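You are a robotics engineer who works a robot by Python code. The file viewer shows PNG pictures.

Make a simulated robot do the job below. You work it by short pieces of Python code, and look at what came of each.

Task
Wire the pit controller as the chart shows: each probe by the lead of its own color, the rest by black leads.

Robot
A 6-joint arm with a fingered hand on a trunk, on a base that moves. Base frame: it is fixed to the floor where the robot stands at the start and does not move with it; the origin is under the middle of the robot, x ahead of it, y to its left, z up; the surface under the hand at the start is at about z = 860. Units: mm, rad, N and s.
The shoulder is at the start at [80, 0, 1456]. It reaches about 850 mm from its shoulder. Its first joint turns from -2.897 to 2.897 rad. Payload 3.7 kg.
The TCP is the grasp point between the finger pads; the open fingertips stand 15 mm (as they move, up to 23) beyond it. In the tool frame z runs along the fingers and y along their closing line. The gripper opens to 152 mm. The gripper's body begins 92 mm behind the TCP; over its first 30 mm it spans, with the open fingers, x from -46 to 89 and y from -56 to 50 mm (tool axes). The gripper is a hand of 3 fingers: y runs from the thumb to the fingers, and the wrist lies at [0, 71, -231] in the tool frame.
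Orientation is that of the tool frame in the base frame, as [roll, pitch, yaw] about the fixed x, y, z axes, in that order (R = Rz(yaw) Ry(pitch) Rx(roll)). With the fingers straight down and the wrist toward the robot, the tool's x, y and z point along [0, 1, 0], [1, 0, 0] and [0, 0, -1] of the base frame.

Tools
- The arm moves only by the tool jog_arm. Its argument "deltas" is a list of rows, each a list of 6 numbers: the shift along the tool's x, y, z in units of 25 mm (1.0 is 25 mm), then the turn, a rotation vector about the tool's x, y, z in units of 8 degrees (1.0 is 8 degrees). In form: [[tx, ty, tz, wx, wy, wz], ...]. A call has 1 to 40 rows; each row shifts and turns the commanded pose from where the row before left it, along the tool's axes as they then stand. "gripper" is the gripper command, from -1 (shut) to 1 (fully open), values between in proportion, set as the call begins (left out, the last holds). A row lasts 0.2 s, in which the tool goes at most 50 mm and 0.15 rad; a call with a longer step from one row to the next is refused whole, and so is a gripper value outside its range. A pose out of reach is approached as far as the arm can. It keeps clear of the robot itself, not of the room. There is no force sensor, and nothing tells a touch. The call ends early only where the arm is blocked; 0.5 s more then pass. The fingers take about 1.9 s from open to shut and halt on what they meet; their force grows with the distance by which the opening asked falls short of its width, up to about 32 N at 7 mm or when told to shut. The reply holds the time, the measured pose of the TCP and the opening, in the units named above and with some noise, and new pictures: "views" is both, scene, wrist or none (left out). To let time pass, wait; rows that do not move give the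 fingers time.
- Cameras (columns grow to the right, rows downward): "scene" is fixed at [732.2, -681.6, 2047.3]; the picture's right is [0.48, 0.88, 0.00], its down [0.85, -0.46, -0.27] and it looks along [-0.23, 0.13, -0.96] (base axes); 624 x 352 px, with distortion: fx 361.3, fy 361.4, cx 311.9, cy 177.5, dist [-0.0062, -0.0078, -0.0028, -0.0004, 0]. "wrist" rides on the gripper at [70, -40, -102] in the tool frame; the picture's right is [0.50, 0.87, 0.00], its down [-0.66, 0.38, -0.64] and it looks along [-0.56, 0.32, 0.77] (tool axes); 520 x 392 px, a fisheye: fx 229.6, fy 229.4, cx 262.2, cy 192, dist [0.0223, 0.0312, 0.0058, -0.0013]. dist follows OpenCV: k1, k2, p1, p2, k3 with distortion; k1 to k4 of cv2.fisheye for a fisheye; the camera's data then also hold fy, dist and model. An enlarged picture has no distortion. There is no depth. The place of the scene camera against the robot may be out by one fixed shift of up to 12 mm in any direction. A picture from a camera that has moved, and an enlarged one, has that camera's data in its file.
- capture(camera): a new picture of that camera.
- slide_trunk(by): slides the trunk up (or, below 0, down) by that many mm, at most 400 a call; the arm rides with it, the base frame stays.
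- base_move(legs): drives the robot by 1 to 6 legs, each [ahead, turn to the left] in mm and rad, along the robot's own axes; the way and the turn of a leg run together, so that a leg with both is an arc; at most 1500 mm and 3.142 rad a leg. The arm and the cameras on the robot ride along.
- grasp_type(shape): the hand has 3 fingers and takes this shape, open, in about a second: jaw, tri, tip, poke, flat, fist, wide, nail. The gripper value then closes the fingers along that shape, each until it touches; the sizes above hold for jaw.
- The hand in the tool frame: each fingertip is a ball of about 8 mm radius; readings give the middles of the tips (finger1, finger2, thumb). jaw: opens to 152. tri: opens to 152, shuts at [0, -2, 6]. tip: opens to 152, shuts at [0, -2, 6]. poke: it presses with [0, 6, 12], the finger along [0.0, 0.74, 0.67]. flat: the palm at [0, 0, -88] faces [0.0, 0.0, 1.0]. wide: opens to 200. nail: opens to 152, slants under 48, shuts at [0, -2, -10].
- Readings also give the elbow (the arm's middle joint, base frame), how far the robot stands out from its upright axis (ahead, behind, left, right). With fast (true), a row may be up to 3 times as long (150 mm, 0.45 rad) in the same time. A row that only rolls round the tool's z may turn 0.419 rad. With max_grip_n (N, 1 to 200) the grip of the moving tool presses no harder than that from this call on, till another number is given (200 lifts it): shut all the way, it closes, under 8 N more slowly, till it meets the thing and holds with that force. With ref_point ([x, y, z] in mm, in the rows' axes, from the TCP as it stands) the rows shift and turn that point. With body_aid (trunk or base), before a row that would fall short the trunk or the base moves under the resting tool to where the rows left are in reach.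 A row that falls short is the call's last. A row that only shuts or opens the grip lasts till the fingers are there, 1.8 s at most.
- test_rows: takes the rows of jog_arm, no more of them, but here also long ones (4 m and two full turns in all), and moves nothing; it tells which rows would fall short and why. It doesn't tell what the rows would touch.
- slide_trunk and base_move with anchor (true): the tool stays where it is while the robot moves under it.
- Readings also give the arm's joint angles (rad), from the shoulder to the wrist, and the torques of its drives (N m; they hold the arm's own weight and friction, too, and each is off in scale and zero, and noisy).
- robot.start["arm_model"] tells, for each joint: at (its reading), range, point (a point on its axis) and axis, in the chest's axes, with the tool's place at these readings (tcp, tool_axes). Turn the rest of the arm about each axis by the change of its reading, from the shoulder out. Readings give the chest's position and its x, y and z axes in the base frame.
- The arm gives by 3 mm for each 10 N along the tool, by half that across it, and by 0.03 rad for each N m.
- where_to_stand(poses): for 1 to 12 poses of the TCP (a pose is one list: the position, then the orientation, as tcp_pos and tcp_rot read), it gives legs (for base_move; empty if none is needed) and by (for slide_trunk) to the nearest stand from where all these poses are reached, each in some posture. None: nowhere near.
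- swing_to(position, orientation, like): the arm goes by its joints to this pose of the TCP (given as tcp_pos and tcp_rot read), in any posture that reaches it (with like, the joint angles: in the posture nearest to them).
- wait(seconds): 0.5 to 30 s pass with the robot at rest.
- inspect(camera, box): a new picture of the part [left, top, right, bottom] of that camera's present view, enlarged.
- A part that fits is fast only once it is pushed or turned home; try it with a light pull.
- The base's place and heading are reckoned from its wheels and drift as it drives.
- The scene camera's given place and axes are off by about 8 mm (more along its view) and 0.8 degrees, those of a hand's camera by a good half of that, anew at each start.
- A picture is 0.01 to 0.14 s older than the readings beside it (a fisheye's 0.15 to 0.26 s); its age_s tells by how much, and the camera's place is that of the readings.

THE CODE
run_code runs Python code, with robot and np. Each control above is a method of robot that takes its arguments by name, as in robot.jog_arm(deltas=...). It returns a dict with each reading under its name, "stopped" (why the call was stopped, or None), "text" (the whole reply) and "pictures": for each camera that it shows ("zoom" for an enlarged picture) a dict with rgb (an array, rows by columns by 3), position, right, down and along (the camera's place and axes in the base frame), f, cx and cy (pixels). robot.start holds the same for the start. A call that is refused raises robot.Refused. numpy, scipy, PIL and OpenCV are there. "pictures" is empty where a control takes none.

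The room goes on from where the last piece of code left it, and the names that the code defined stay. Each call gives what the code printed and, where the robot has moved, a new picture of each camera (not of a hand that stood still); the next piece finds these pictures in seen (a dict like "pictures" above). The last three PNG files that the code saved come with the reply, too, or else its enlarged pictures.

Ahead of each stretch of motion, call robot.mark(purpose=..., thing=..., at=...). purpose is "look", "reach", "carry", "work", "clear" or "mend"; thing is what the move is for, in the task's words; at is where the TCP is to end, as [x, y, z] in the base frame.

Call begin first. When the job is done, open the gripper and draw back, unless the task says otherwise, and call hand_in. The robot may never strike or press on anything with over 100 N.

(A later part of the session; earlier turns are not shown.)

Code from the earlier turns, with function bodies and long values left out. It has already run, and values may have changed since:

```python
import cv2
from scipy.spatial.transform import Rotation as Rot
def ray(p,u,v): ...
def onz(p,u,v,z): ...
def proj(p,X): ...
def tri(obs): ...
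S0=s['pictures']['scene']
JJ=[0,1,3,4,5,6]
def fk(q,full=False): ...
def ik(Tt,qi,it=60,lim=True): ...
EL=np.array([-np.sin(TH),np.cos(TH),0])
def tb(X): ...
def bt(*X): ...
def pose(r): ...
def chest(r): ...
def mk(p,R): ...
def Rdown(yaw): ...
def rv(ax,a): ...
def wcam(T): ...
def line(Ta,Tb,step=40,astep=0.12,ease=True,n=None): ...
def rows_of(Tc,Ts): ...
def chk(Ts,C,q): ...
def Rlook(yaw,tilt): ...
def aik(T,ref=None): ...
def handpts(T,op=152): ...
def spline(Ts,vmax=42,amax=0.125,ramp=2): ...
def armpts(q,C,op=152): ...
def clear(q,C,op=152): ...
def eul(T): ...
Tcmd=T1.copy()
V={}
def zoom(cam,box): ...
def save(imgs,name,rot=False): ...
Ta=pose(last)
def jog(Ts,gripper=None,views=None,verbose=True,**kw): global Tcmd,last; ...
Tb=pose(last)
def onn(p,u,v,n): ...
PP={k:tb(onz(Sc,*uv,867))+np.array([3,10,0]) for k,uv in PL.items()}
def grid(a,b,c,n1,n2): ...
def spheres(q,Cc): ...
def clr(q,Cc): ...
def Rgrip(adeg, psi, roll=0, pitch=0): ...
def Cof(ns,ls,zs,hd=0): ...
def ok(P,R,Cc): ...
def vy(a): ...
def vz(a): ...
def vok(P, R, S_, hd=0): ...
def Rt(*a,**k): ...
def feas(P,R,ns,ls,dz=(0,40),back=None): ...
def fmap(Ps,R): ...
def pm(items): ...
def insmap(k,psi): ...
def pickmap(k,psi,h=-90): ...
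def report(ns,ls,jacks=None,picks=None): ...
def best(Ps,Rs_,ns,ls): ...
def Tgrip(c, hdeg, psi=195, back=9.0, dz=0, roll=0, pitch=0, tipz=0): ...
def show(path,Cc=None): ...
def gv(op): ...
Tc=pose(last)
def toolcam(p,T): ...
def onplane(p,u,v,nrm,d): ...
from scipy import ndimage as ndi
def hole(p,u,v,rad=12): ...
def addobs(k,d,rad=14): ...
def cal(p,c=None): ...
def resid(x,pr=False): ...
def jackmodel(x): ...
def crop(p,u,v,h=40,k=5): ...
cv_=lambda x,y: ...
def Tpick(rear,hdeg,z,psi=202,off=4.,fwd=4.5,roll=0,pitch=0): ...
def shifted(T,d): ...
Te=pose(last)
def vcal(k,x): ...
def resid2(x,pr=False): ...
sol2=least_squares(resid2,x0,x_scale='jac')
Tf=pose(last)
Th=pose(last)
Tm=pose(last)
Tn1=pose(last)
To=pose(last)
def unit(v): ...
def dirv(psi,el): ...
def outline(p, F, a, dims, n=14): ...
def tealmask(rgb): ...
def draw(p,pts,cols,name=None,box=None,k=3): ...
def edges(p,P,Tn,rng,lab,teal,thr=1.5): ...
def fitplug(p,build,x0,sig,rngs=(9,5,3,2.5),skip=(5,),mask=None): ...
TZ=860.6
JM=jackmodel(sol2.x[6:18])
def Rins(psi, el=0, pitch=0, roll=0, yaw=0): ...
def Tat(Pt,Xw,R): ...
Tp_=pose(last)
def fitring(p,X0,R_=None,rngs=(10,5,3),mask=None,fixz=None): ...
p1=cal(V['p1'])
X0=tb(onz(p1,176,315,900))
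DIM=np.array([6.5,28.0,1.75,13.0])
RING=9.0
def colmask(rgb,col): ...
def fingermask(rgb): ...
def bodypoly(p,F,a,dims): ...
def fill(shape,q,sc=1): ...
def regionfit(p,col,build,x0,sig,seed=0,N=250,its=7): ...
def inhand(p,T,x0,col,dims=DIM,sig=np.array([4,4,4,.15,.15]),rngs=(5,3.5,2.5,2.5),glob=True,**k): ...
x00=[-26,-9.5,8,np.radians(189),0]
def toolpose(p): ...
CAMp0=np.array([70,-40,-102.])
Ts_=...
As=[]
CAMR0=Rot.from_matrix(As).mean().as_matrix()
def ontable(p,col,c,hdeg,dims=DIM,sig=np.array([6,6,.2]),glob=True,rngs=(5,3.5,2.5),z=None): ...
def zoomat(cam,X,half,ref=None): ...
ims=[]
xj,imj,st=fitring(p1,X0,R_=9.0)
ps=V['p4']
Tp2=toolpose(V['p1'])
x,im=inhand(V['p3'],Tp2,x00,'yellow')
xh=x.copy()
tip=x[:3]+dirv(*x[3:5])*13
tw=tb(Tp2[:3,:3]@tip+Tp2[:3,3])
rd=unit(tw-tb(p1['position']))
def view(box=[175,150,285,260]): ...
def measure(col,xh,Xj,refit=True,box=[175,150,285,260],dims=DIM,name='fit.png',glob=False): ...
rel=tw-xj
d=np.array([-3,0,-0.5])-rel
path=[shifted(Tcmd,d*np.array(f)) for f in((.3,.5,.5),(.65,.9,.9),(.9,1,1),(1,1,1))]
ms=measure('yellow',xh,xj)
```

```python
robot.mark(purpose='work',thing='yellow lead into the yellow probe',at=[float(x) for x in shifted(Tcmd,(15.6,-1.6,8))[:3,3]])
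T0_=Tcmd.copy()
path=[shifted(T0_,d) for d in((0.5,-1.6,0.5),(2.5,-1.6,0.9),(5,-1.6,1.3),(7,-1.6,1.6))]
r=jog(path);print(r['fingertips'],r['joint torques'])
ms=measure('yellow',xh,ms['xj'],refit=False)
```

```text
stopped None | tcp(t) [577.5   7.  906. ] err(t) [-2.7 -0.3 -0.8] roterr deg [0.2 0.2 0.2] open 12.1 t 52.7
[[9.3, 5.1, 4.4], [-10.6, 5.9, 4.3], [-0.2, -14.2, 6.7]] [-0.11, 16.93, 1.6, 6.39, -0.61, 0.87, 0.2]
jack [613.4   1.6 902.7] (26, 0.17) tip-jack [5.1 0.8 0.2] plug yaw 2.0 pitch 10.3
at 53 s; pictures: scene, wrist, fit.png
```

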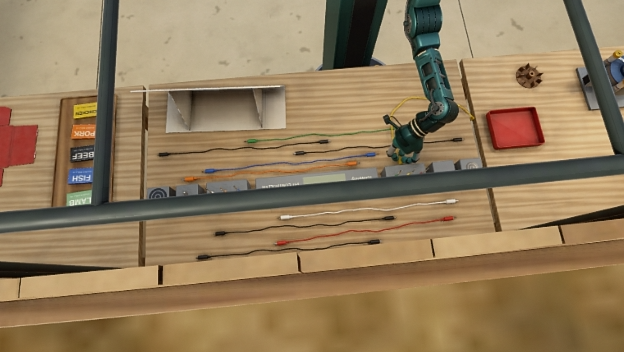

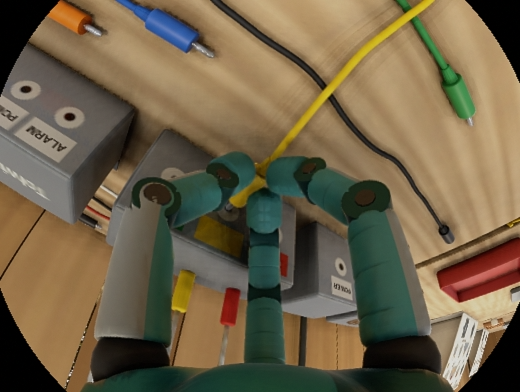

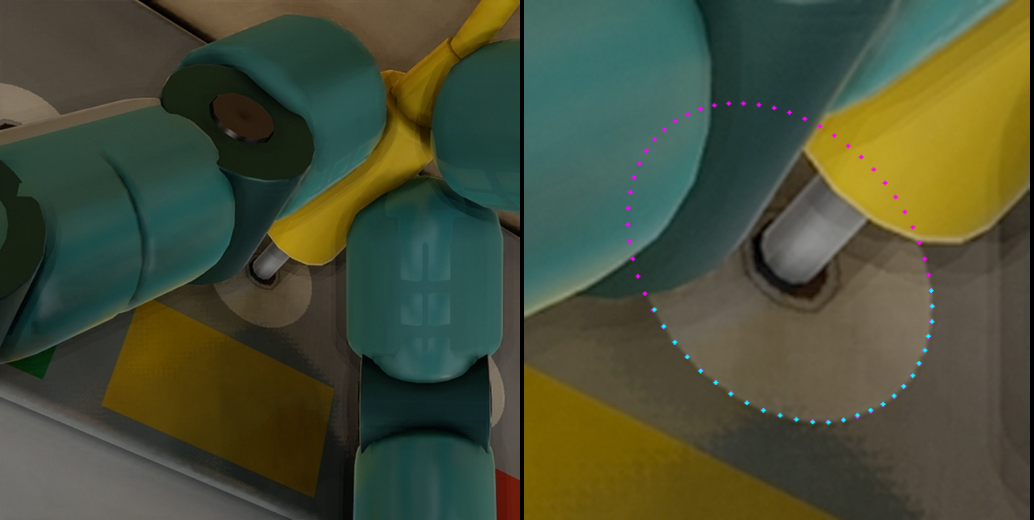

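```python
def rotabout(T,Pt,axis,deg,d=(0,0,0)):
    X=T[:3,:3]@np.array(Pt)+T[:3,3];R=rv(axis,np.radians(deg))@T[:3,:3]
    return mk(X-R@np.array(Pt)+bt(*d),R)
x,im=inhand(ms['p'],ms['T'],xh,'yellow',glob=False,sig=np.array([2,2,2,.05,.03]))
Mt=np.array([-5.3,-4.2,6])
T0_=Tcmd.copy()
path=[rotabout(T0_,Mt,-EL,5*f,(-1.0*min(1,2*f),0,6.5*f)) for f in(.25,.5,.75,1)];show(path)
r=jog(path);print(r['fingertips'],r['joint torques'])
ms=measure('yellow',x,ms['xj'],refit=True)
```

```text
region [-24.   -8.9  10.6] [187.1  -0.5] | front [-22.6  -9.7   9.1] psi 186.6 el -1.0 tip [-35.6 -11.2   8.9] (12, 0.31)
n 4 margin [0.63, 0.63, 0.63, 0.64] 
 chart [321, 320, 320, 319] probes 50.0 wall 294.0 q end [0.3, 0.43, 0.0, 1.18, -0.74, -1.37, -1.46]
stopped None | tcp(t) [579.1   9.  911.6] err(t) [ 0.3  1.8 -1.1] roterr deg [ 0.2 -0.   0.2] open 11.7 t 55.2
[[9.3, 5.1, 4.4], [-9.3, 5.3, 4.0], [0.2, -14.0, 5.7]] [0.33, 13.42, 1.45, 5.6, -0.38, 0.57, 0.02]
region [-22.6  -9.7   9.1] [186.6  -1. ] | front [-23.1  -9.6   9.5] psi 185.8 el -2.1 tip [-36.  -10.9   9. ] (8, 0.12)
jack [574.4 -11.7 931.9] (4, 0.11) tip-jack [ 43.9  15.5 -17.6] plug yaw 3.5 pitch 17.3
at 55 s; pictures: scene, wrist, fit.png
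```

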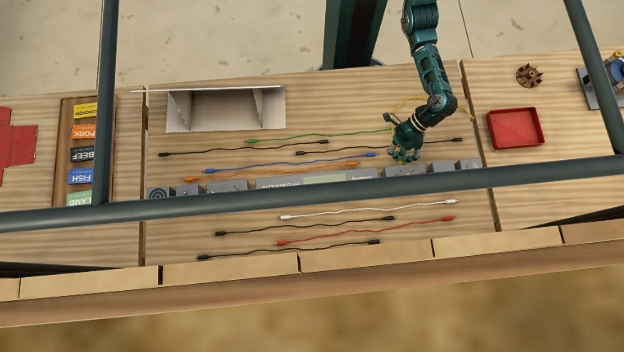

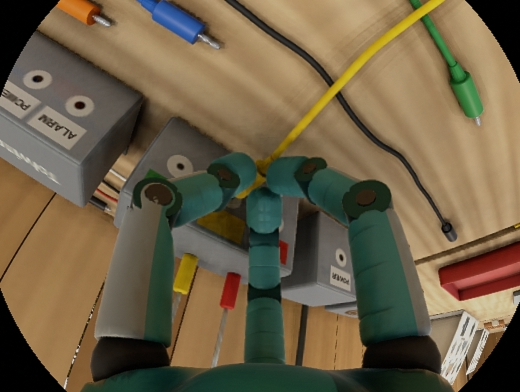

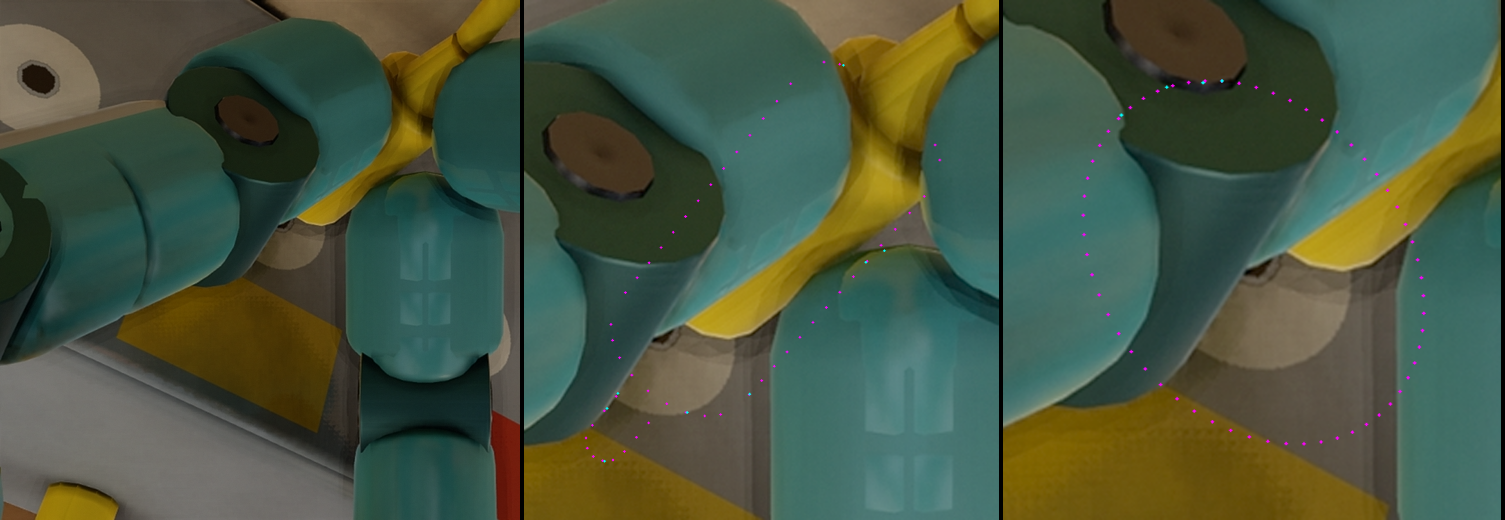

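```python
p=ms['p'];T=ms['T'];pt=toolcam(cal(p),T)
x1=regionfit(pt,'yellow',lambda x:(x[:3],dirv(x[3],x[4]),DIM),[-22,-9,14,np.radians(188),np.radians(15)],np.array([3,3,3,.1,.12]),N=400,its=9);print(x1[:3],np.degrees(x1[3:]))
a=tb(T[:3,:3]@dirv(*x1[3:5]));F=tb(T[:3,:3]@x1[:3]+T[:3,3]);print(F,F+13*a,np.degrees(np.arctan2(a[1],a[0])),np.degrees(np.arcsin(a[2])))
pg=zoom('wrist',[150,135,215,200]);xg,img,st=fitring(cal(pg),[614,-38,902],R_=RING,rngs=(25,14,7,3),mask=ndi.binary_dilation(fingermask(pg['rgb']),iterations=4));print('green jack',xg,st)
b,rl,pn=bodypoly(pt,x1[:3],dirv(*x1[3:5]),DIM)
V['q4']=zoomat('scene',(595,-5,900),22)
save([draw(p,[b,pn],[(255,0,255),(0,255,255)],k=2),cv2.resize(V['q4']['rgb'],None,fx=2,fy=2,interpolation=cv2.INTER_CUBIC)[:,300:1000]],'a.png')
```

```text
[-14.4  -3.7  13.9] [187.    3.1]
[597.8   7.5 903.7] [610.5   8.  906.4] 2.1570810979475215 12.106592233965618
green jack [615.9 -35.9 901.2] (48, 0.28)
at 55 s; pictures: a.png
```

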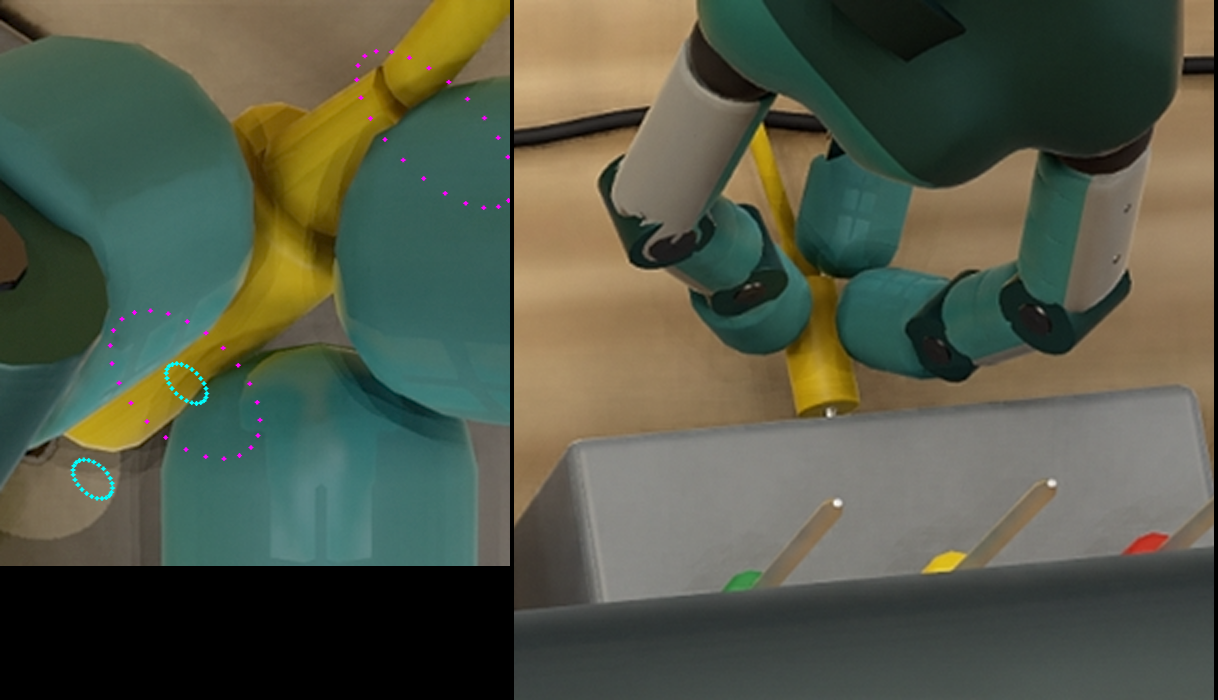

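```python
T0_=Tcmd.copy();ims=[]
for dd in((2.5,5),(8,11)):
    r=jog([shifted(T0_,(d,-0.7,0.3)) for d in dd]);print(r['fingertips'],r['joint torques'])
    ims.append(view()[0]['rgb'])
V['q4']=zoomat('scene',(595,-5,900),22)
save(ims+[cv2.resize(V['q4']['rgb'],None,fx=1.5,fy=1.5,interpolation=cv2.INTER_CUBIC)[:,200:750]],'a.png')
```

```text
stopped None | tcp(t) [583.9   6.8 913.7] err(t) [0.1 0.3 0.7] roterr deg [ 0.2 -0.   0.2] open 10.1 t 56.1
[[8.0, 4.7, 4.2], [-7.1, 4.2, 3.7], [-0.2, -8.6, 4.5]] [0.48, 13.92, 1.8, 4.8, -0.49, 0.54, 0.04]
stopped None | tcp(t) [588.7   6.2 913.8] err(t) [-1.1 -0.4  0.8] roterr deg [0.2 0.1 0.2] open 0.1 t 57.4
[[7.4, 3.9, 6.9], [-5.9, 4.1, 5.8], [-0.1, -7.0, 5.8]] [0.59, 14.72, 1.24, 5.46, -0.5, 0.8, 0.21]
at 58 s; pictures: scene, wrist, a.png
```

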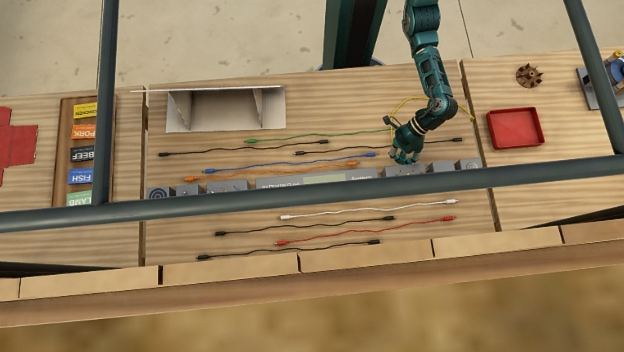

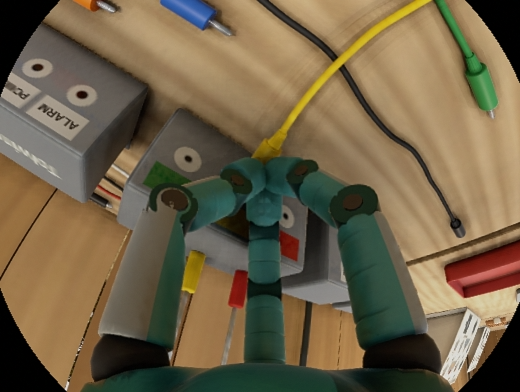

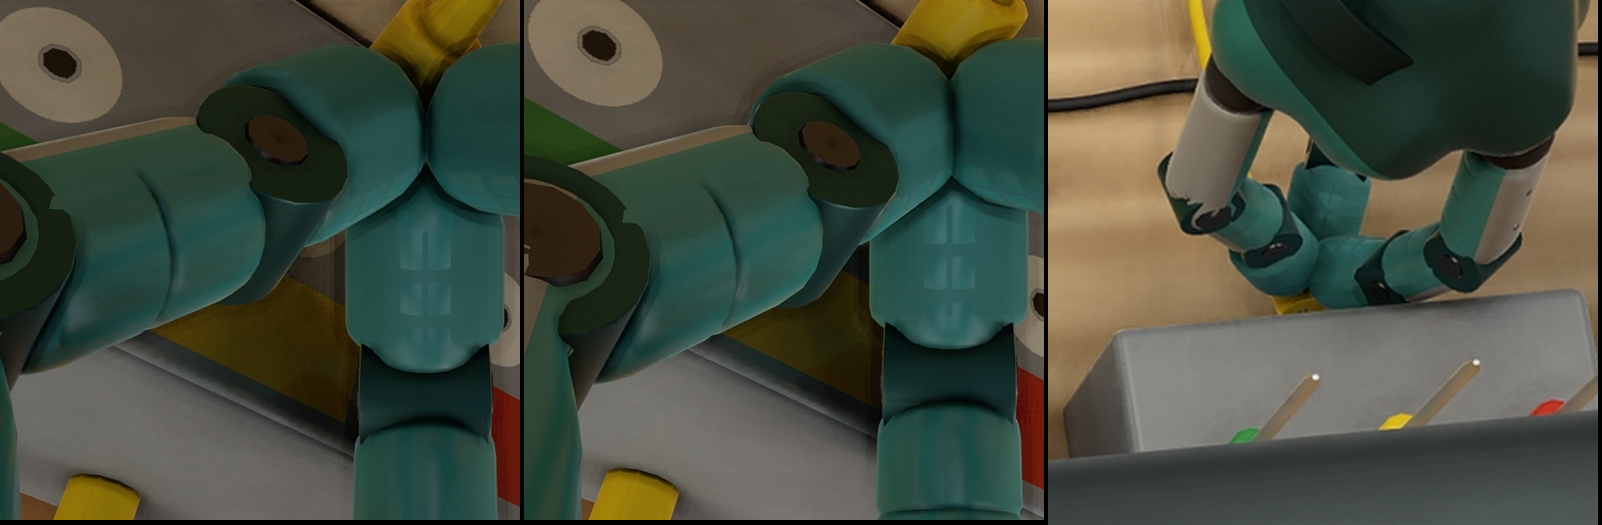

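```python
robot.mark(purpose='mend',thing='yellow lead into the yellow probe',at=[float(x) for x in shifted(Tcmd,(-12,0,0))[:3,3]])
T0_=Tcmd.copy()
r=jog([shifted(T0_,d) for d in((-2,0,1),(-6,0,2),(-12,0,2),(-14,0,2))],gripper=gv(34));print(r['fingertips'],r['joint torques'])
r=robot.wait(seconds=0.5);last=r;print(r['fingertips'],r['joint torques'],tb(r['tcp_pos']))
p,T=view([170,125,290,245]);V['r1']=p
V['q4']=zoomat('scene',(595,-5,900),22)
save([p,cv2.resize(V['q4']['rgb'],None,fx=1.5,fy=1.5,interpolation=cv2.INTER_CUBIC)[:,200:750]],'a.png')
```

```text
stopped None | tcp(t) [574.6   6.5 914.1] err(t) [-1.2 -0.  -0.9] roterr deg [ 0.2 -0.   0.2] open 37.0 t 59.1
[[21.8, 13.5, 6.0], [-26.0, 14.6, 6.0], [-0.4, -24.7, 6.4]] [0.16, 15.57, 1.57, 6.04, -0.25, 1.01, 0.3]
[[21.8, 13.5, 6.0], [-25.4, 14.7, 6.5], [-0.4, -24.7, 6.4]] [0.71, 14.45, 1.83, 5.4, -0.47, 0.73, 0.15] [574.7   6.3 915.3]
at 60 s; pictures: scene, wrist, a.png
```

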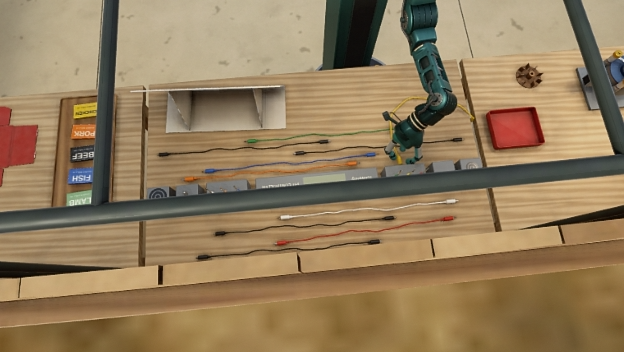

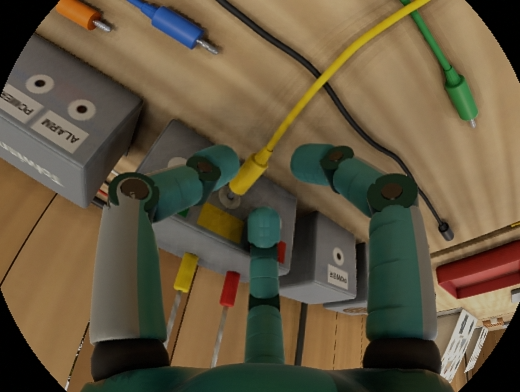

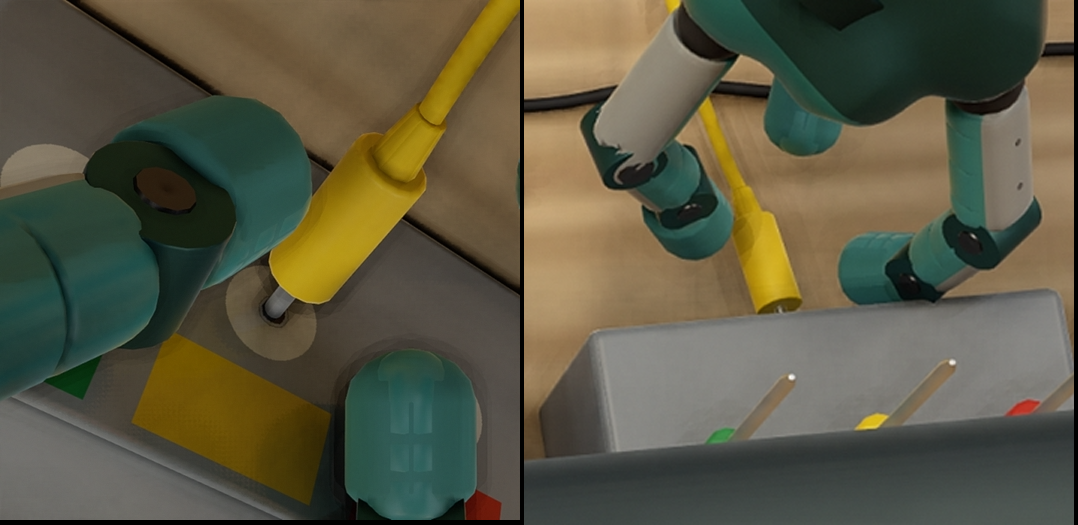

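```python
def fixcam(p,T):
    # the picture's camera from the TCP reading and the fixed mount, with the fitted mounting error
    q=dict(p);q['position']=T[:3,3]+T[:3,:3]@CAMp0;A=CAMR0@T[:3,:3].T;q['right'],q['down'],q['along']=A
    return cal(q)
def injack(p,T,col,Xj,x0=(-8,0,0,0,0),dims=DIM,glob=True):
    pc=fixcam(p,T);fm=ndi.binary_dilation(fingermask(p['rgb'])&~colmask(p['rgb'],col),iterations=3)
    bd=lambda x:(bt(x[:3]),bt(dirv(x[3],x[4])),dims)
    x0=np.array(x0,float)+np.r_[Xj,0,0];sig=np.array([3,2,2,.15,.15])
    x1=regionfit(pc,col,bd,x0,sig) if glob else x0
    x,im,st=fitplug(pc,bd,x1,sig,rngs=(5,3.5,2.5,2.5),mask=fm,skip=(4,))
    b,rl,pn=bodypoly(pc,*bd(x));mk_=ndi.binary_dilation((fill(fm.shape,b)|fill(fm.shape,pn))>0,iterations=7)|fm
    xj,imj,sj=fitring(pc,Xj,R_=RING,rngs=(14,9,5,3),mask=mk_)
    a=dirv(*x[3:5]);print('jack',xj,sj,'front-jack',x[:3]-xj,'tip-jack',x[:3]+a*dims[3]-xj,'yaw %.1f pitch %.1f'%tuple(np.degrees(x[3:5])),st)
    return x,xj,[cv2.resize(i,None,fx=520/i.shape[0],fy=520/i.shape[0]) for i in(im,imj)]
Tr=pose(last)
x,xj,ims=injack(V['r1'],Tr,'yellow',np.array([616,3.5,901.]),x0=(-10,0,0,0,0.1));save(ims,'fit.png');_=robot.capture(camera='wrist')
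print('tips',[tb(Tr[:3,:3]@np.array(t)+Tr[:3,3]) for t in last['fingertips']])
```

```text
jack [613.8   2.1 901.8] (39, 0.1) front-jack [-9.2 -0.8 -2.9] tip-jack [3.5 0.3 0. ] yaw 4.6 pitch 13.1 (40, 0.24)
tips [array([553.4,  16.2, 903.4]), array([598.4,  24.8, 915. ]), array([580.6, -18. , 910.1])]
at 60 s; pictures: fit.png
```

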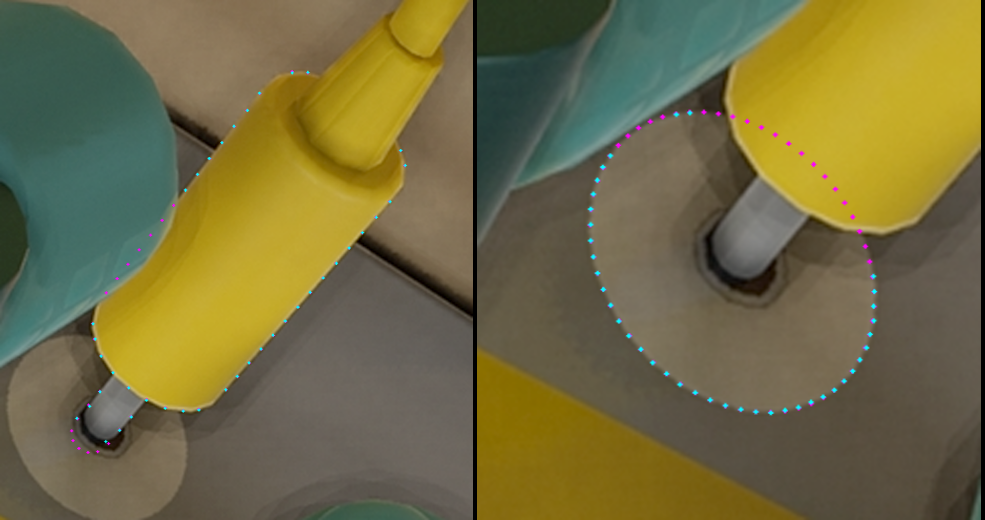

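```python
a=dirv(*x[3:5]);rear=x[:3]-28*a;XJ=xj.copy();print(rear,rear-xj)
def Tfork(rear,yaw,pitch,gap,psi=192,lat=1.3,dz=0):
    # TCP pose with the front finger's ball centre 'gap' behind the plug's rear face
    R=Rins(psi,0,pitch,0,yaw);a=tb(R@dirv(np.radians(psi),0));left=unit(np.cross([0,0,1],a))
    return Tat([0,0,5.5],rear-a*(gap+12*np.cos(np.radians(psi-150)))+left*lat+[0,0,dz],R)
Tf1=Tfork(rear,4.6,13,10,dz=-0.5)
mid=shifted(line(Tcmd,Tf1,n=2)[0],(-3,0,3))
path=[mid]+line(mid,Tf1,n=2);show(path);print(tb(Tf1[:3,3]))
r=jog(path);r=jog([Tcmd],gripper=gv(8));r=robot.wait(seconds=0.5);last=r;print(r['fingertips'],r['opening'],r['joint torques'],tb(r['tcp_pos']))
p,T=view([170,125,290,245]);V['r2']=p
V['q4']=zoomat('scene',(585,-5,900),22)
save([p,cv2.resize(V['q4']['rgb'],None,fx=1.5,fy=1.5,interpolation=cv2.INTER_CUBIC)[:,200:750]],'a.png')
```

```text
[577.5  -0.8 892.5] [-36.3  -2.9  -9.3]
n 3 margin [0.68, 0.71, 0.75] 
 chart [307, 304, 301] probes 69.0 wall 312.0 q end [0.33, 0.36, 0.0, 1.22, -0.72, -1.26, -1.59]
[557.8  -1.1 893.1]
stopped None | tcp(t) [558.4  -1.1 892.3] err(t) [ 0.6  0.  -0.8] roterr deg [0.2 0.2 0. ] open 35.3 t 60.6
stopped None | tcp(t) [558.2  -1.2 892.6] err(t) [ 0.4 -0.  -0.5] roterr deg [ 0.1  0.  -0.1] open 9.1 t 62.3
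[[9.1, 5.0, 4.7], [-8.9, 5.0, 5.4], [0.4, -11.1, 6.0]] 7.6 [0.11, 12.99, 2.01, 5.49, -0.34, 0.49, -0.04] [558.1  -1.2 892.6]
at 63 s; pictures: scene, wrist, a.png
```

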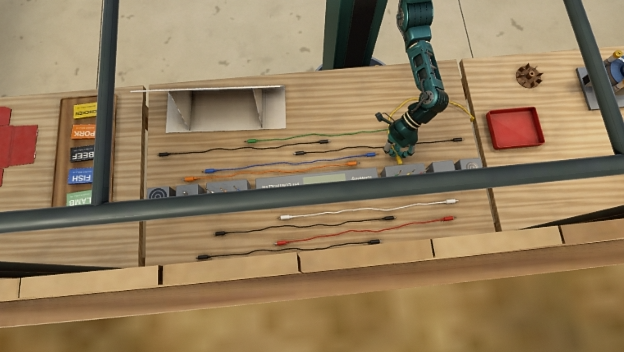

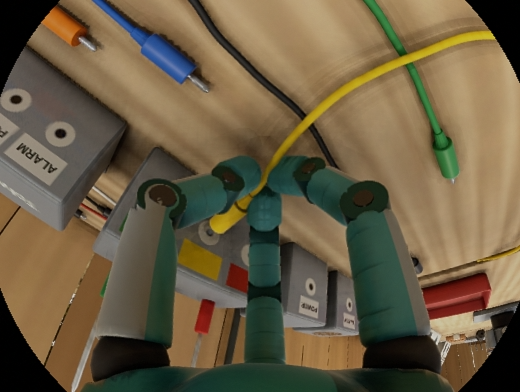

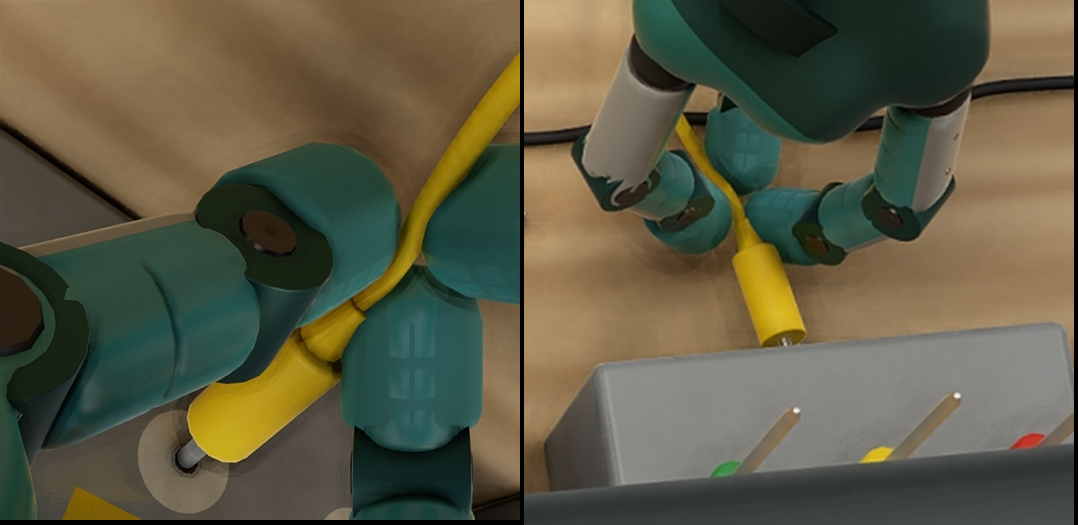

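```python
Tr=pose(last)
x,xj,ims=injack(V['r2'],Tr,'yellow',XJ,x0=np.r_[x[:3]-XJ,x[3:]],glob=False)
a=dirv(*x[3:5]);rear=x[:3]-28*a;print('rear-jack',rear-xj,'tips-rear',[tb(Tr[:3,:3]@np.array(t)+Tr[:3,3])-rear for t in last['fingertips']])
save(ims,'fit.png');_=robot.capture(camera='wrist')
```

```text
jack [614.8   1.6 900.8] (43, 0.24) front-jack [-9.5 -0.7 -2.7] tip-jack [3.2 0.3 0.2] yaw 4.7 pitch 12.7 (30, 0.07)
rear-jack [-36.7  -2.9  -8.9] tips-rear [array([-28.8,   2.4,  -6.2]), array([-11.8,   7.5,  -2.9]), array([-15.9, -10.6,  -4.8])]
at 63 s; pictures: fit.png
```

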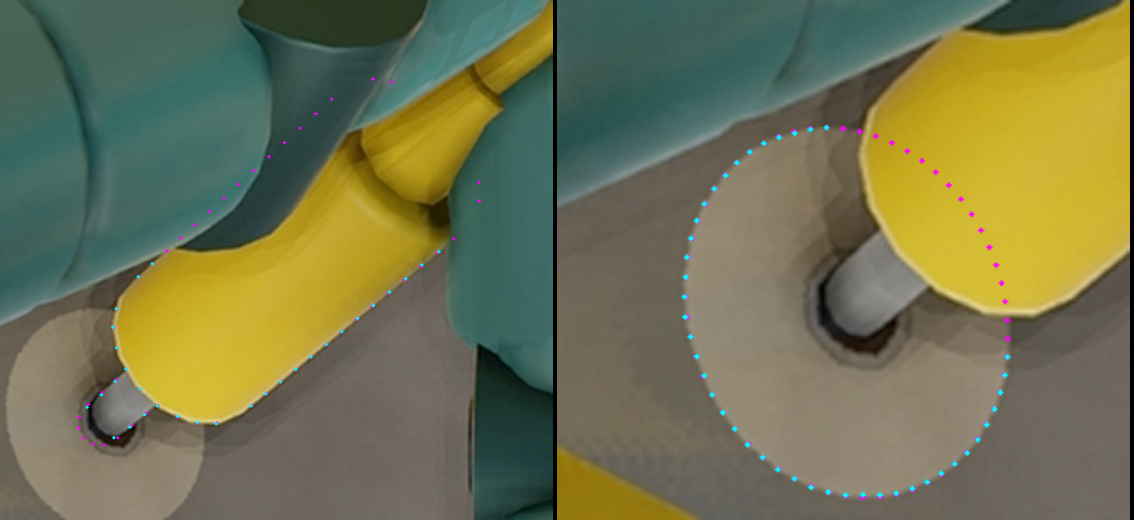

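```python
robot.mark(purpose='work',thing='yellow lead into the yellow probe',at=[float(x) for x in shifted(Tcmd,(14,3.3,11))[:3,3]])
T0_=Tcmd.copy();ims=[]
for pth in([(2,0.5,1.5),(3,1.8,6),(3.5,3.2,10.5),(6,3.3,11)],[(9,3.3,11),(12,3.3,11)]):
    r=jog([shifted(T0_,d) for d in pth]);print(r['fingertips'],r['joint torques'])
    p,T=view([170,135,290,255]);Tr=pose(last)
    try:
        x,xj,im2=injack(p,Tr,'yellow',XJ,x0=(-7,0,0,0,0))
        print('tips-rear',[tb(Tr[:3,:3]@np.array(t)+Tr[:3,3])-(x[:3]-28*dirv(*x[3:5])) for t in last['fingertips']])
    except Exception as e: print(e)
    ims.append(p['rgb'])
    if tb(Tr[:3,3]-Tcmd[:3,3])[0]<-3: break
V['q4']=zoomat('scene',(585,-5,900),22)
save(ims+[cv2.resize(V['q4']['rgb'],None,fx=1.5,fy=1.5,interpolation=cv2.INTER_CUBIC)[:,200:750]],'a.png')
```

```text
stopped None | tcp(t) [562.1   2.3 903.5] err(t) [-1.8  0.2 -0.6] roterr deg [ 0.2  0.1 -0.1] open 6.6 t 64.2
[[10.8, 5.5, 6.3], [-8.9, 5.0, 5.4], [0.2, -12.4, 5.7]] [-0.13, 15.76, 1.19, 5.51, -0.36, 1.22, 0.26]
jack [613.5   1.9 901.7] (22, 0.03) front-jack [-8.7 -1.2  1. ] tip-jack [ 4.2 -1.2  1.8] yaw -0.1 pitch 3.4 (17, 0.05)
tips-rear [array([-25. ,   3.9,  -6.3]), array([-6.6,  8.9, -1.1]), array([-10.2, -10.3,  -2.7])]
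stopped None | tcp(t) [565.4   2.9 904.1] err(t) [-4.4  0.7 -0. ] roterr deg [0.1 0.4 0.1] open 6.5 t 65.1
[[9.3, 5.2, 6.1], [-6.5, 3.6, 3.4], [0.3, -12.7, 6.8]] [0.4, 17.64, 1.09, 7.02, -0.7, 2.05, 0.67]
jack [612.5   1.2 903.2] (21, 0.24) front-jack [-7.5 -0.8  0.6] tip-jack [ 5.5 -0.2  0.7] yaw 2.8 pitch 0.6 (17, 0.09)
tips-rear [array([-20.4,   6.3,  -7.5]), array([-5.8,  9.3, -1.5]), array([-6.8, -8.2, -5.5])]
at 65 s; pictures: scene, wrist, a.png
```

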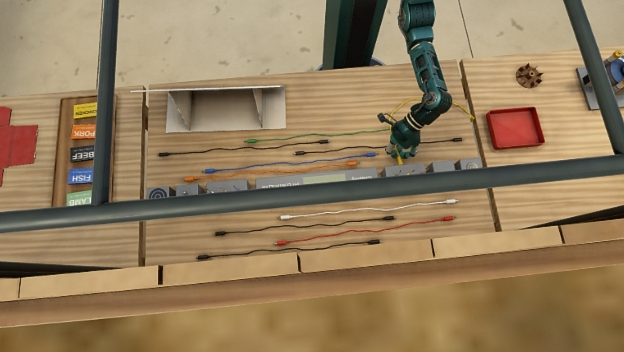

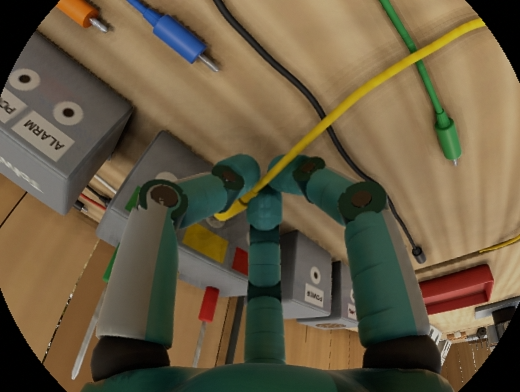

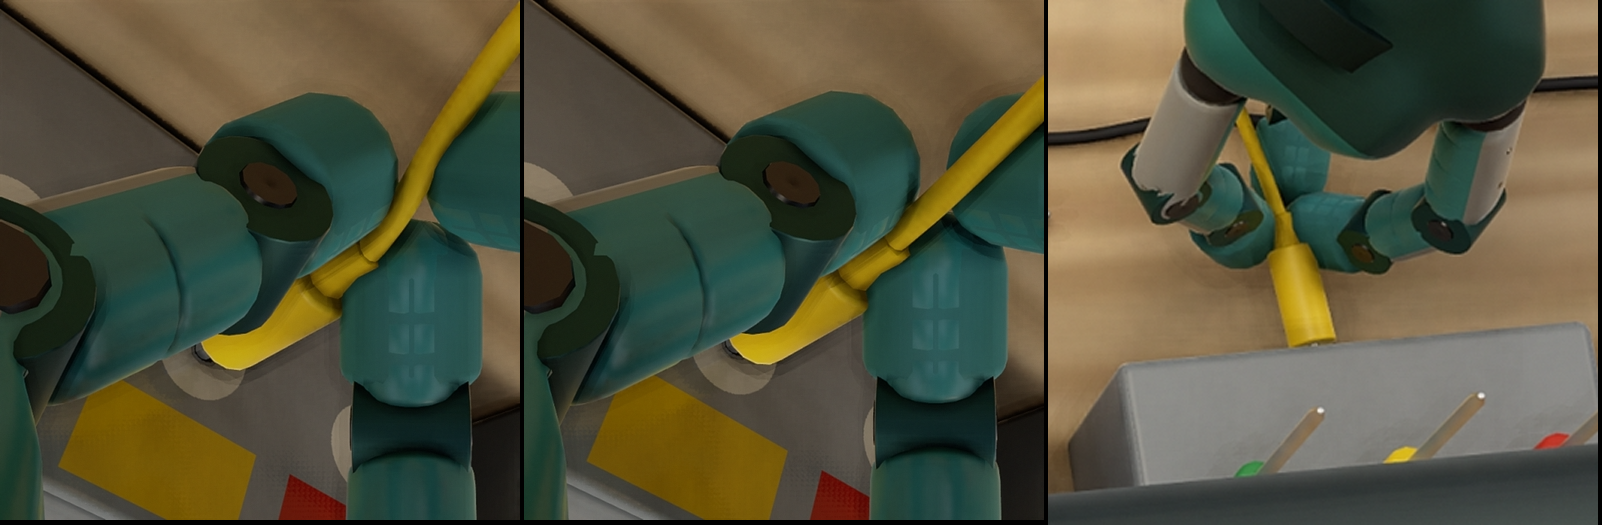

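```python
def force(r,r0):
    q=np.array(r['joint angles']);T,pts,axs=fk(q,True);Jv=np.cross(axs,T[:3,3]-pts)/1000
    dt=(np.array(r['joint torques'])-np.array(r0))[JJ];w=1/np.array([.4,.8,.4,.12,.15,.08])
    F=np.linalg.lstsq(Jv*w[:,None],dt*w,rcond=None)[0];return tb(chest(r)[:3,:3]@F)
tq0=[0.3,13.3,1.7,5.4,-0.35,0.5,0.0]
print('force now',force(last,tq0))
T0_=Tcmd.copy();ims=[];n0=tb(last['tcp_pos'])[0]
for d in((2,-0.7,2.0),(5,-0.7,2.3),(8,-0.7,2.3)):
    r=jog([shifted(T0_,d)]);F=force(r,tq0);print(r['fingertips'],'F',F)
    p,T=view([170,135,290,255]);Tr=pose(last);ims.append(p['rgb'])
    if F[0]>25 or tb(r['tcp_pos'])[0]-n0>7: break
V['q4']=zoomat('scene',(585,-5,900),22)
save(ims[-2:]+[cv2.resize(V['q4']['rgb'],None,fx=1.5,fy=1.5,interpolation=cv2.INTER_CUBIC)[:,200:750]],'a.png')
```

```text
force now [ 7.9 -1.  -0.4]
stopped None | tcp(t) [564.9   1.9 904.9] err(t) [-7.   0.4 -1.2] roterr deg [ 0.2  0.6 -0.1] open 6.5 t 65.6
[[9.3, 5.2, 6.1], [-6.2, 4.2, 3.6], [0.3, -12.7, 6.8]] F [ 9.1 -1.6 -0.4]
stopped None | tcp(t) [566.9   1.7 903.8] err(t) [-7.9  0.2 -2.6] roterr deg [ 0.1  0.8 -0.1] open 6.5 t 66.2
[[9.5, 5.3, 6.0], [-4.7, 3.1, 3.3], [-0.2, -12.9, 7.1]] F [10.9 -1.7  1.7]
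stopped None | tcp(t) [568.9   3.8 903.4] err(t) [-8.9  2.3 -3. ] roterr deg [0.1 0.8 0. ] open 6.4 t 66.9
[[10.3, 6.2, 6.0], [-2.1, 2.3, 2.5], [0.4, -14.3, 7.5]] F [14.  -2.1  0.7]
at 67 s; pictures: scene, wrist, a.png
```

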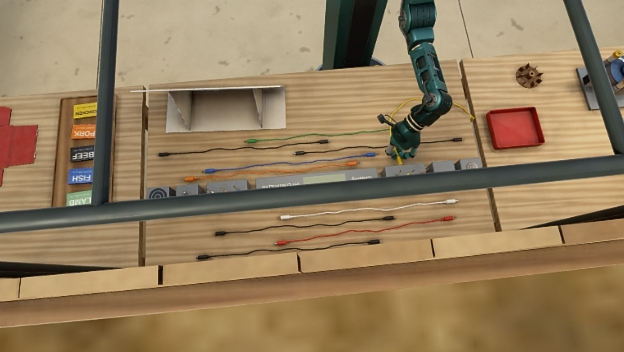

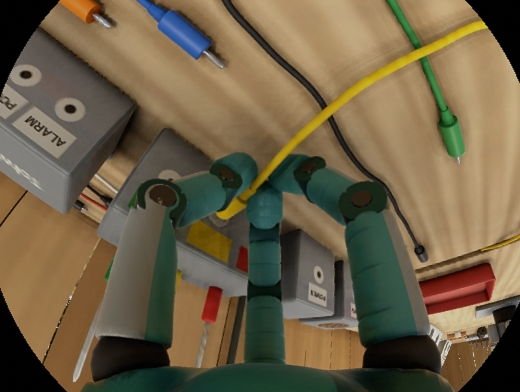

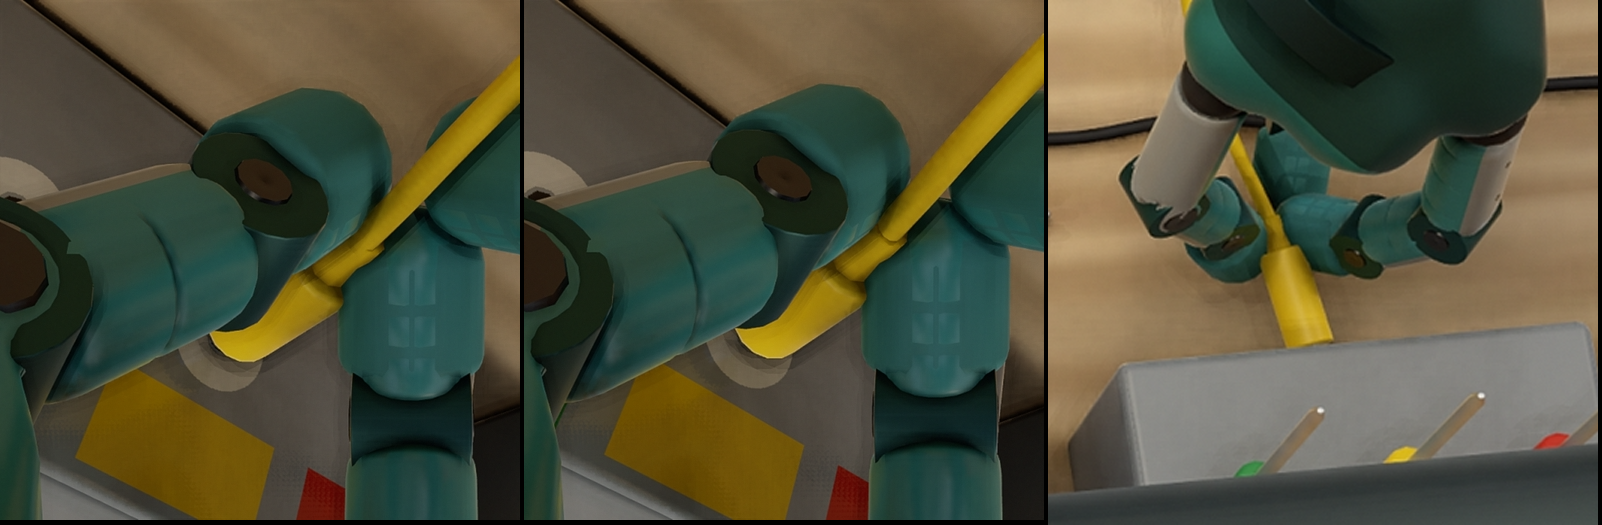

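```python
x,xj,im2=injack(p,Tr,'yellow',XJ,x0=(-8,-1,0,0.08,0),glob=False)
print('tips-rear',[tb(Tr[:3,:3]@np.array(t)+Tr[:3,3])-(x[:3]-28*dirv(*x[3:5])) for t in last['fingertips']])
z1=zoomat('wrist',JM['A'],12);z2=zoomat('wrist',JM['Pbox'],10)
up=lambda im:np.clip(255*(im/255.)**0.55,0,255).astype(np.uint8)
save([im2[0],up(z1['rgb']),up(z2['rgb'])],'fit.png');print(z1['f'],z1['rgb'].shape)
```

```text
jack [613.4   3.1 901.3] (24, 0.22) front-jack [-6.6 -1.3  0.6] tip-jack [6.3 0.5 0.1] yaw 8.0 pitch -2.4 (19, 0.06)
tips-rear [array([-20.2,   9. ,  -8. ]), array([-8.3,  8.7, -1.8]), array([-4.9, -7.8, -6.5])]
1939.8 (520, 520, 3)
at 67 s; pictures: fit.png
```

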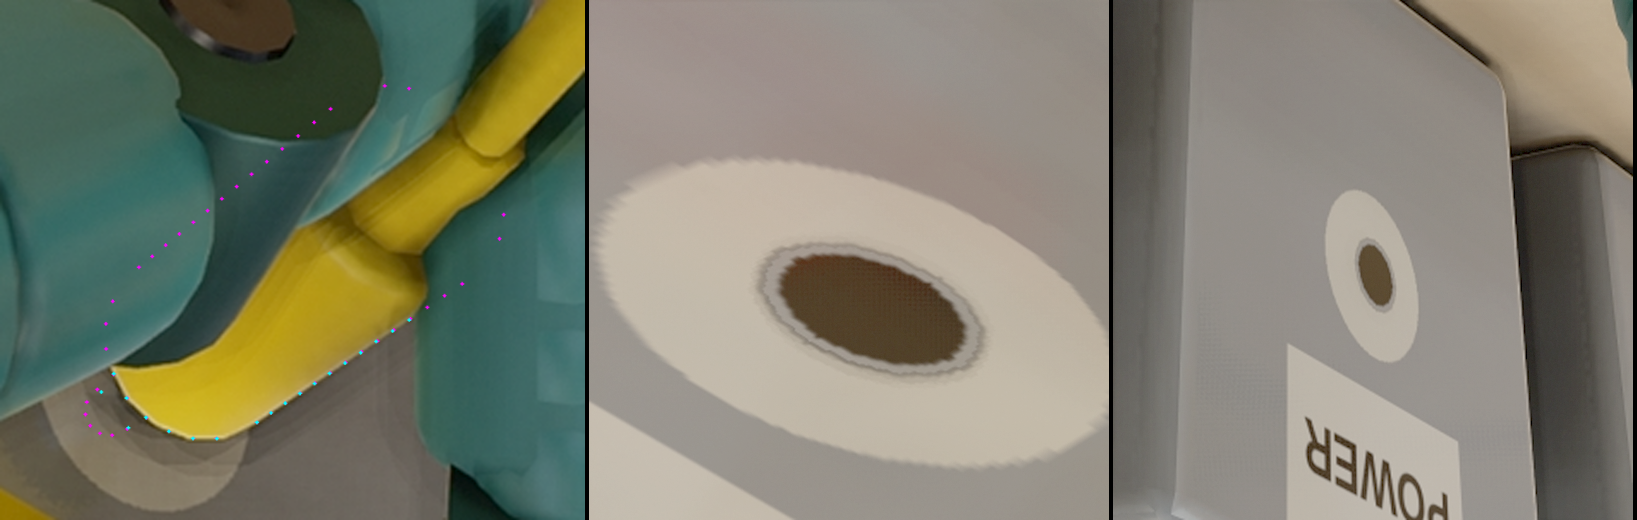

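```python
ps=V['q4']
def sfit(ps,col,c,hdeg,z=900.,dims=DIM,mask=None):
    bd=lambda x:(bt(x[0],x[1],z),bt(dirv(x[2],0)),dims)
    x1=regionfit(ps,col,bd,[c[0],c[1],np.radians(hdeg)],np.array([4,4,.12]),N=160,its=6)
    return fitplug(ps,bd,x1,np.array([4,4,.12]),rngs=(3,2.5,2),skip=(1,2,4,5),mask=mask)
x,im,st=sfit(ps,'yellow',(612,-9,900),0);print(x[:2],np.degrees(x[2]),st)
cv_=lambda X,Y:((X-1048+200)/1.5,Y/1.5)
print('edge',[tb(onz(ps,*cv_(*q),935.5)) for q in((1140,362),(1570,323),(1118,378),(1592,340))])
print('plug',[tb(onz(ps,*cv_(*q),900)) for q in((1262,255),(1308,245),(1285,345),(1333,338))])
save([im],'fit.png');_=robot.capture(camera='scene')
```

```text
[606.7 -10.7] 7.981215168699295 (21, 0.27)
edge [array([620.2, -67. , 935.5]), array([619.7,  50.7, 935.5]), array([624.1, -73.5, 935.5]), array([625. ,  55.8, 935.5])]
plug [array([581.8, -19.7, 900. ]), array([580. ,  -6.3, 900. ]), array([608.6, -17.3, 900. ]), array([607.8,  -3.6, 900. ])]
at 67 s; pictures: fit.png
```

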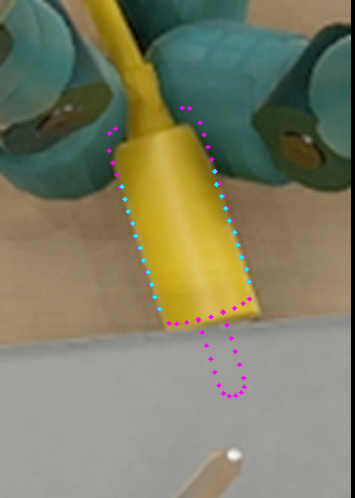

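```python
robot.mark(purpose='mend',thing='yellow lead into the yellow probe',at=[float(x) for x in bt(XJ+[-52,0,3])])
XJ=np.array([614.5,2.0,901.3])
def Tpush(XJ,gap,pitch=10,psi=210,dl=0,dz=-1.5,roll=0,L=28.):
    # pair of shut tips behind a plug whose front face is 'gap' from the panel
    R=Rins(psi,0,pitch,roll);base=210+120*np.round((psi-210)/120);Mt=[4.3*np.cos(np.radians(base)),4.3*np.sin(np.radians(base)),5.5]
    return Tat(Mt,XJ+[-gap-L-8,dl,dz],R)
Tq=Tpush(XJ,13.5);print(tb(Tq[:3,3]),tb(Tcmd[:3,3]))
Tb1=shifted(Tcmd,(-14,0.5,-1.5))
path=[line(Tcmd,Tb1,n=2)[0],Tb1]+line(Tb1,Tq,n=3);show(path)
r=jog(path);r=jog([Tcmd],gripper=-1,max_grip_n=20);r=robot.wait(seconds=0.5);last=r;print(r['fingertips'],r['opening'],r['joint torques'],tb(r['tcp_pos']));tq0=r['joint torques']
p,T=view([170,135,290,255]);Tr=pose(last)
V['q4']=zoomat('scene',(585,-5,900),22)
save([p,cv2.resize(V['q4']['rgb'],None,fx=1.5,fy=1.5,interpolation=cv2.INTER_CUBIC)[:,200:750]],'a.png')
```

```text
[559.8   2.  904.5] [577.8   1.5 906.4]
n 5 margin [0.73, 0.72, 0.75, 0.79, 0.82] 
 chart [306, 304, 302, 301, 300] probes 61.0 wall 305.0 q end [0.33, 0.36, 0.0, 1.26, -0.69, -1.19, -1.84]
stopped None | tcp(t) [561.2   2.7 904.7] err(t) [1.4 0.7 0.2] roterr deg [-0.1 -0.2 -0.2] open 6.1 t 68.4
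stopped None | tcp(t) [560.2   1.8 903.2] err(t) [ 0.4 -0.2 -1.3] roterr deg [-0.1 -0.2 -0.2] open 5.2 t 69.2
[[4.9, 3.7, 4.0], [-5.8, 3.3, 3.2], [0.5, -8.3, 5.1]] 5.4 [0.22, 12.57, 1.11, 6.16, -0.47, 0.53, -0.07] [560.2   1.9 903.5]
at 70 s; pictures: scene, wrist, a.png
```

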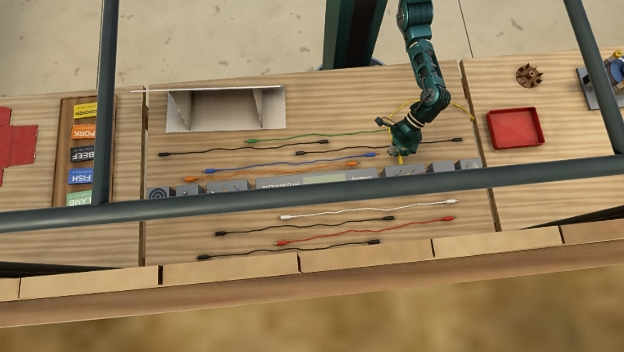

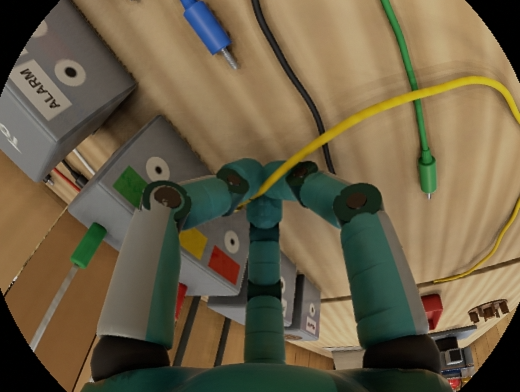

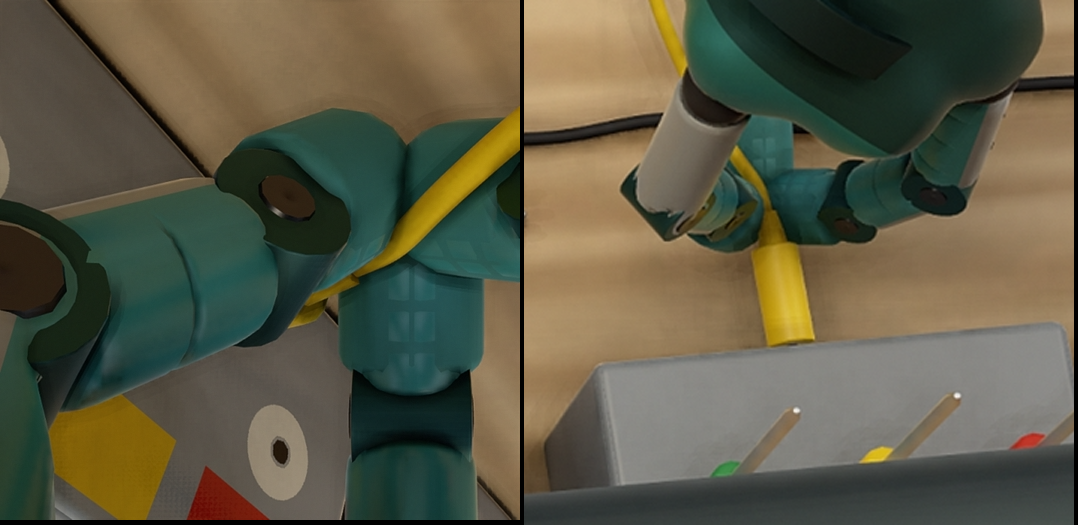

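```python
ps=zoomat('scene',(598,-10,900),12);print(ps['f'])
pw=zoom('wrist',[215,180,275,240]);pc=fixcam(pw,Tr)
pr=zoom('wrist',[205,215,265,275]);xr,imr,st=fitring(fixcam(pr,Tr),XJ+[0,40,0],R_=RING,rngs=(25,14,7,3),mask=ndi.binary_dilation(fingermask(pr['rgb']),iterations=4));print('red jack',xr,st)
XJn=xr-[0,40,0];pts=[]
for pit in(0,-8):
    a=dirv(0,np.radians(pit));b,rl,pn=bodypoly(pc,bt(XJn+[3,0,0]-13*a),bt(a),DIM);pts.append(np.r_[b,rl])
save([cv2.resize(ps['rgb'],None,fx=2,fy=2,interpolation=cv2.INTER_CUBIC)[:,400:900],draw(pw,pts,[(255,0,255),(0,255,255)],box=(0,0,520,520),k=2)[150:850,100:900]],'a.png')
```

```text
5258.1
red jack [613.7  40.9 901.4] (60, 0.33)
at 70 s; pictures: a.png
```

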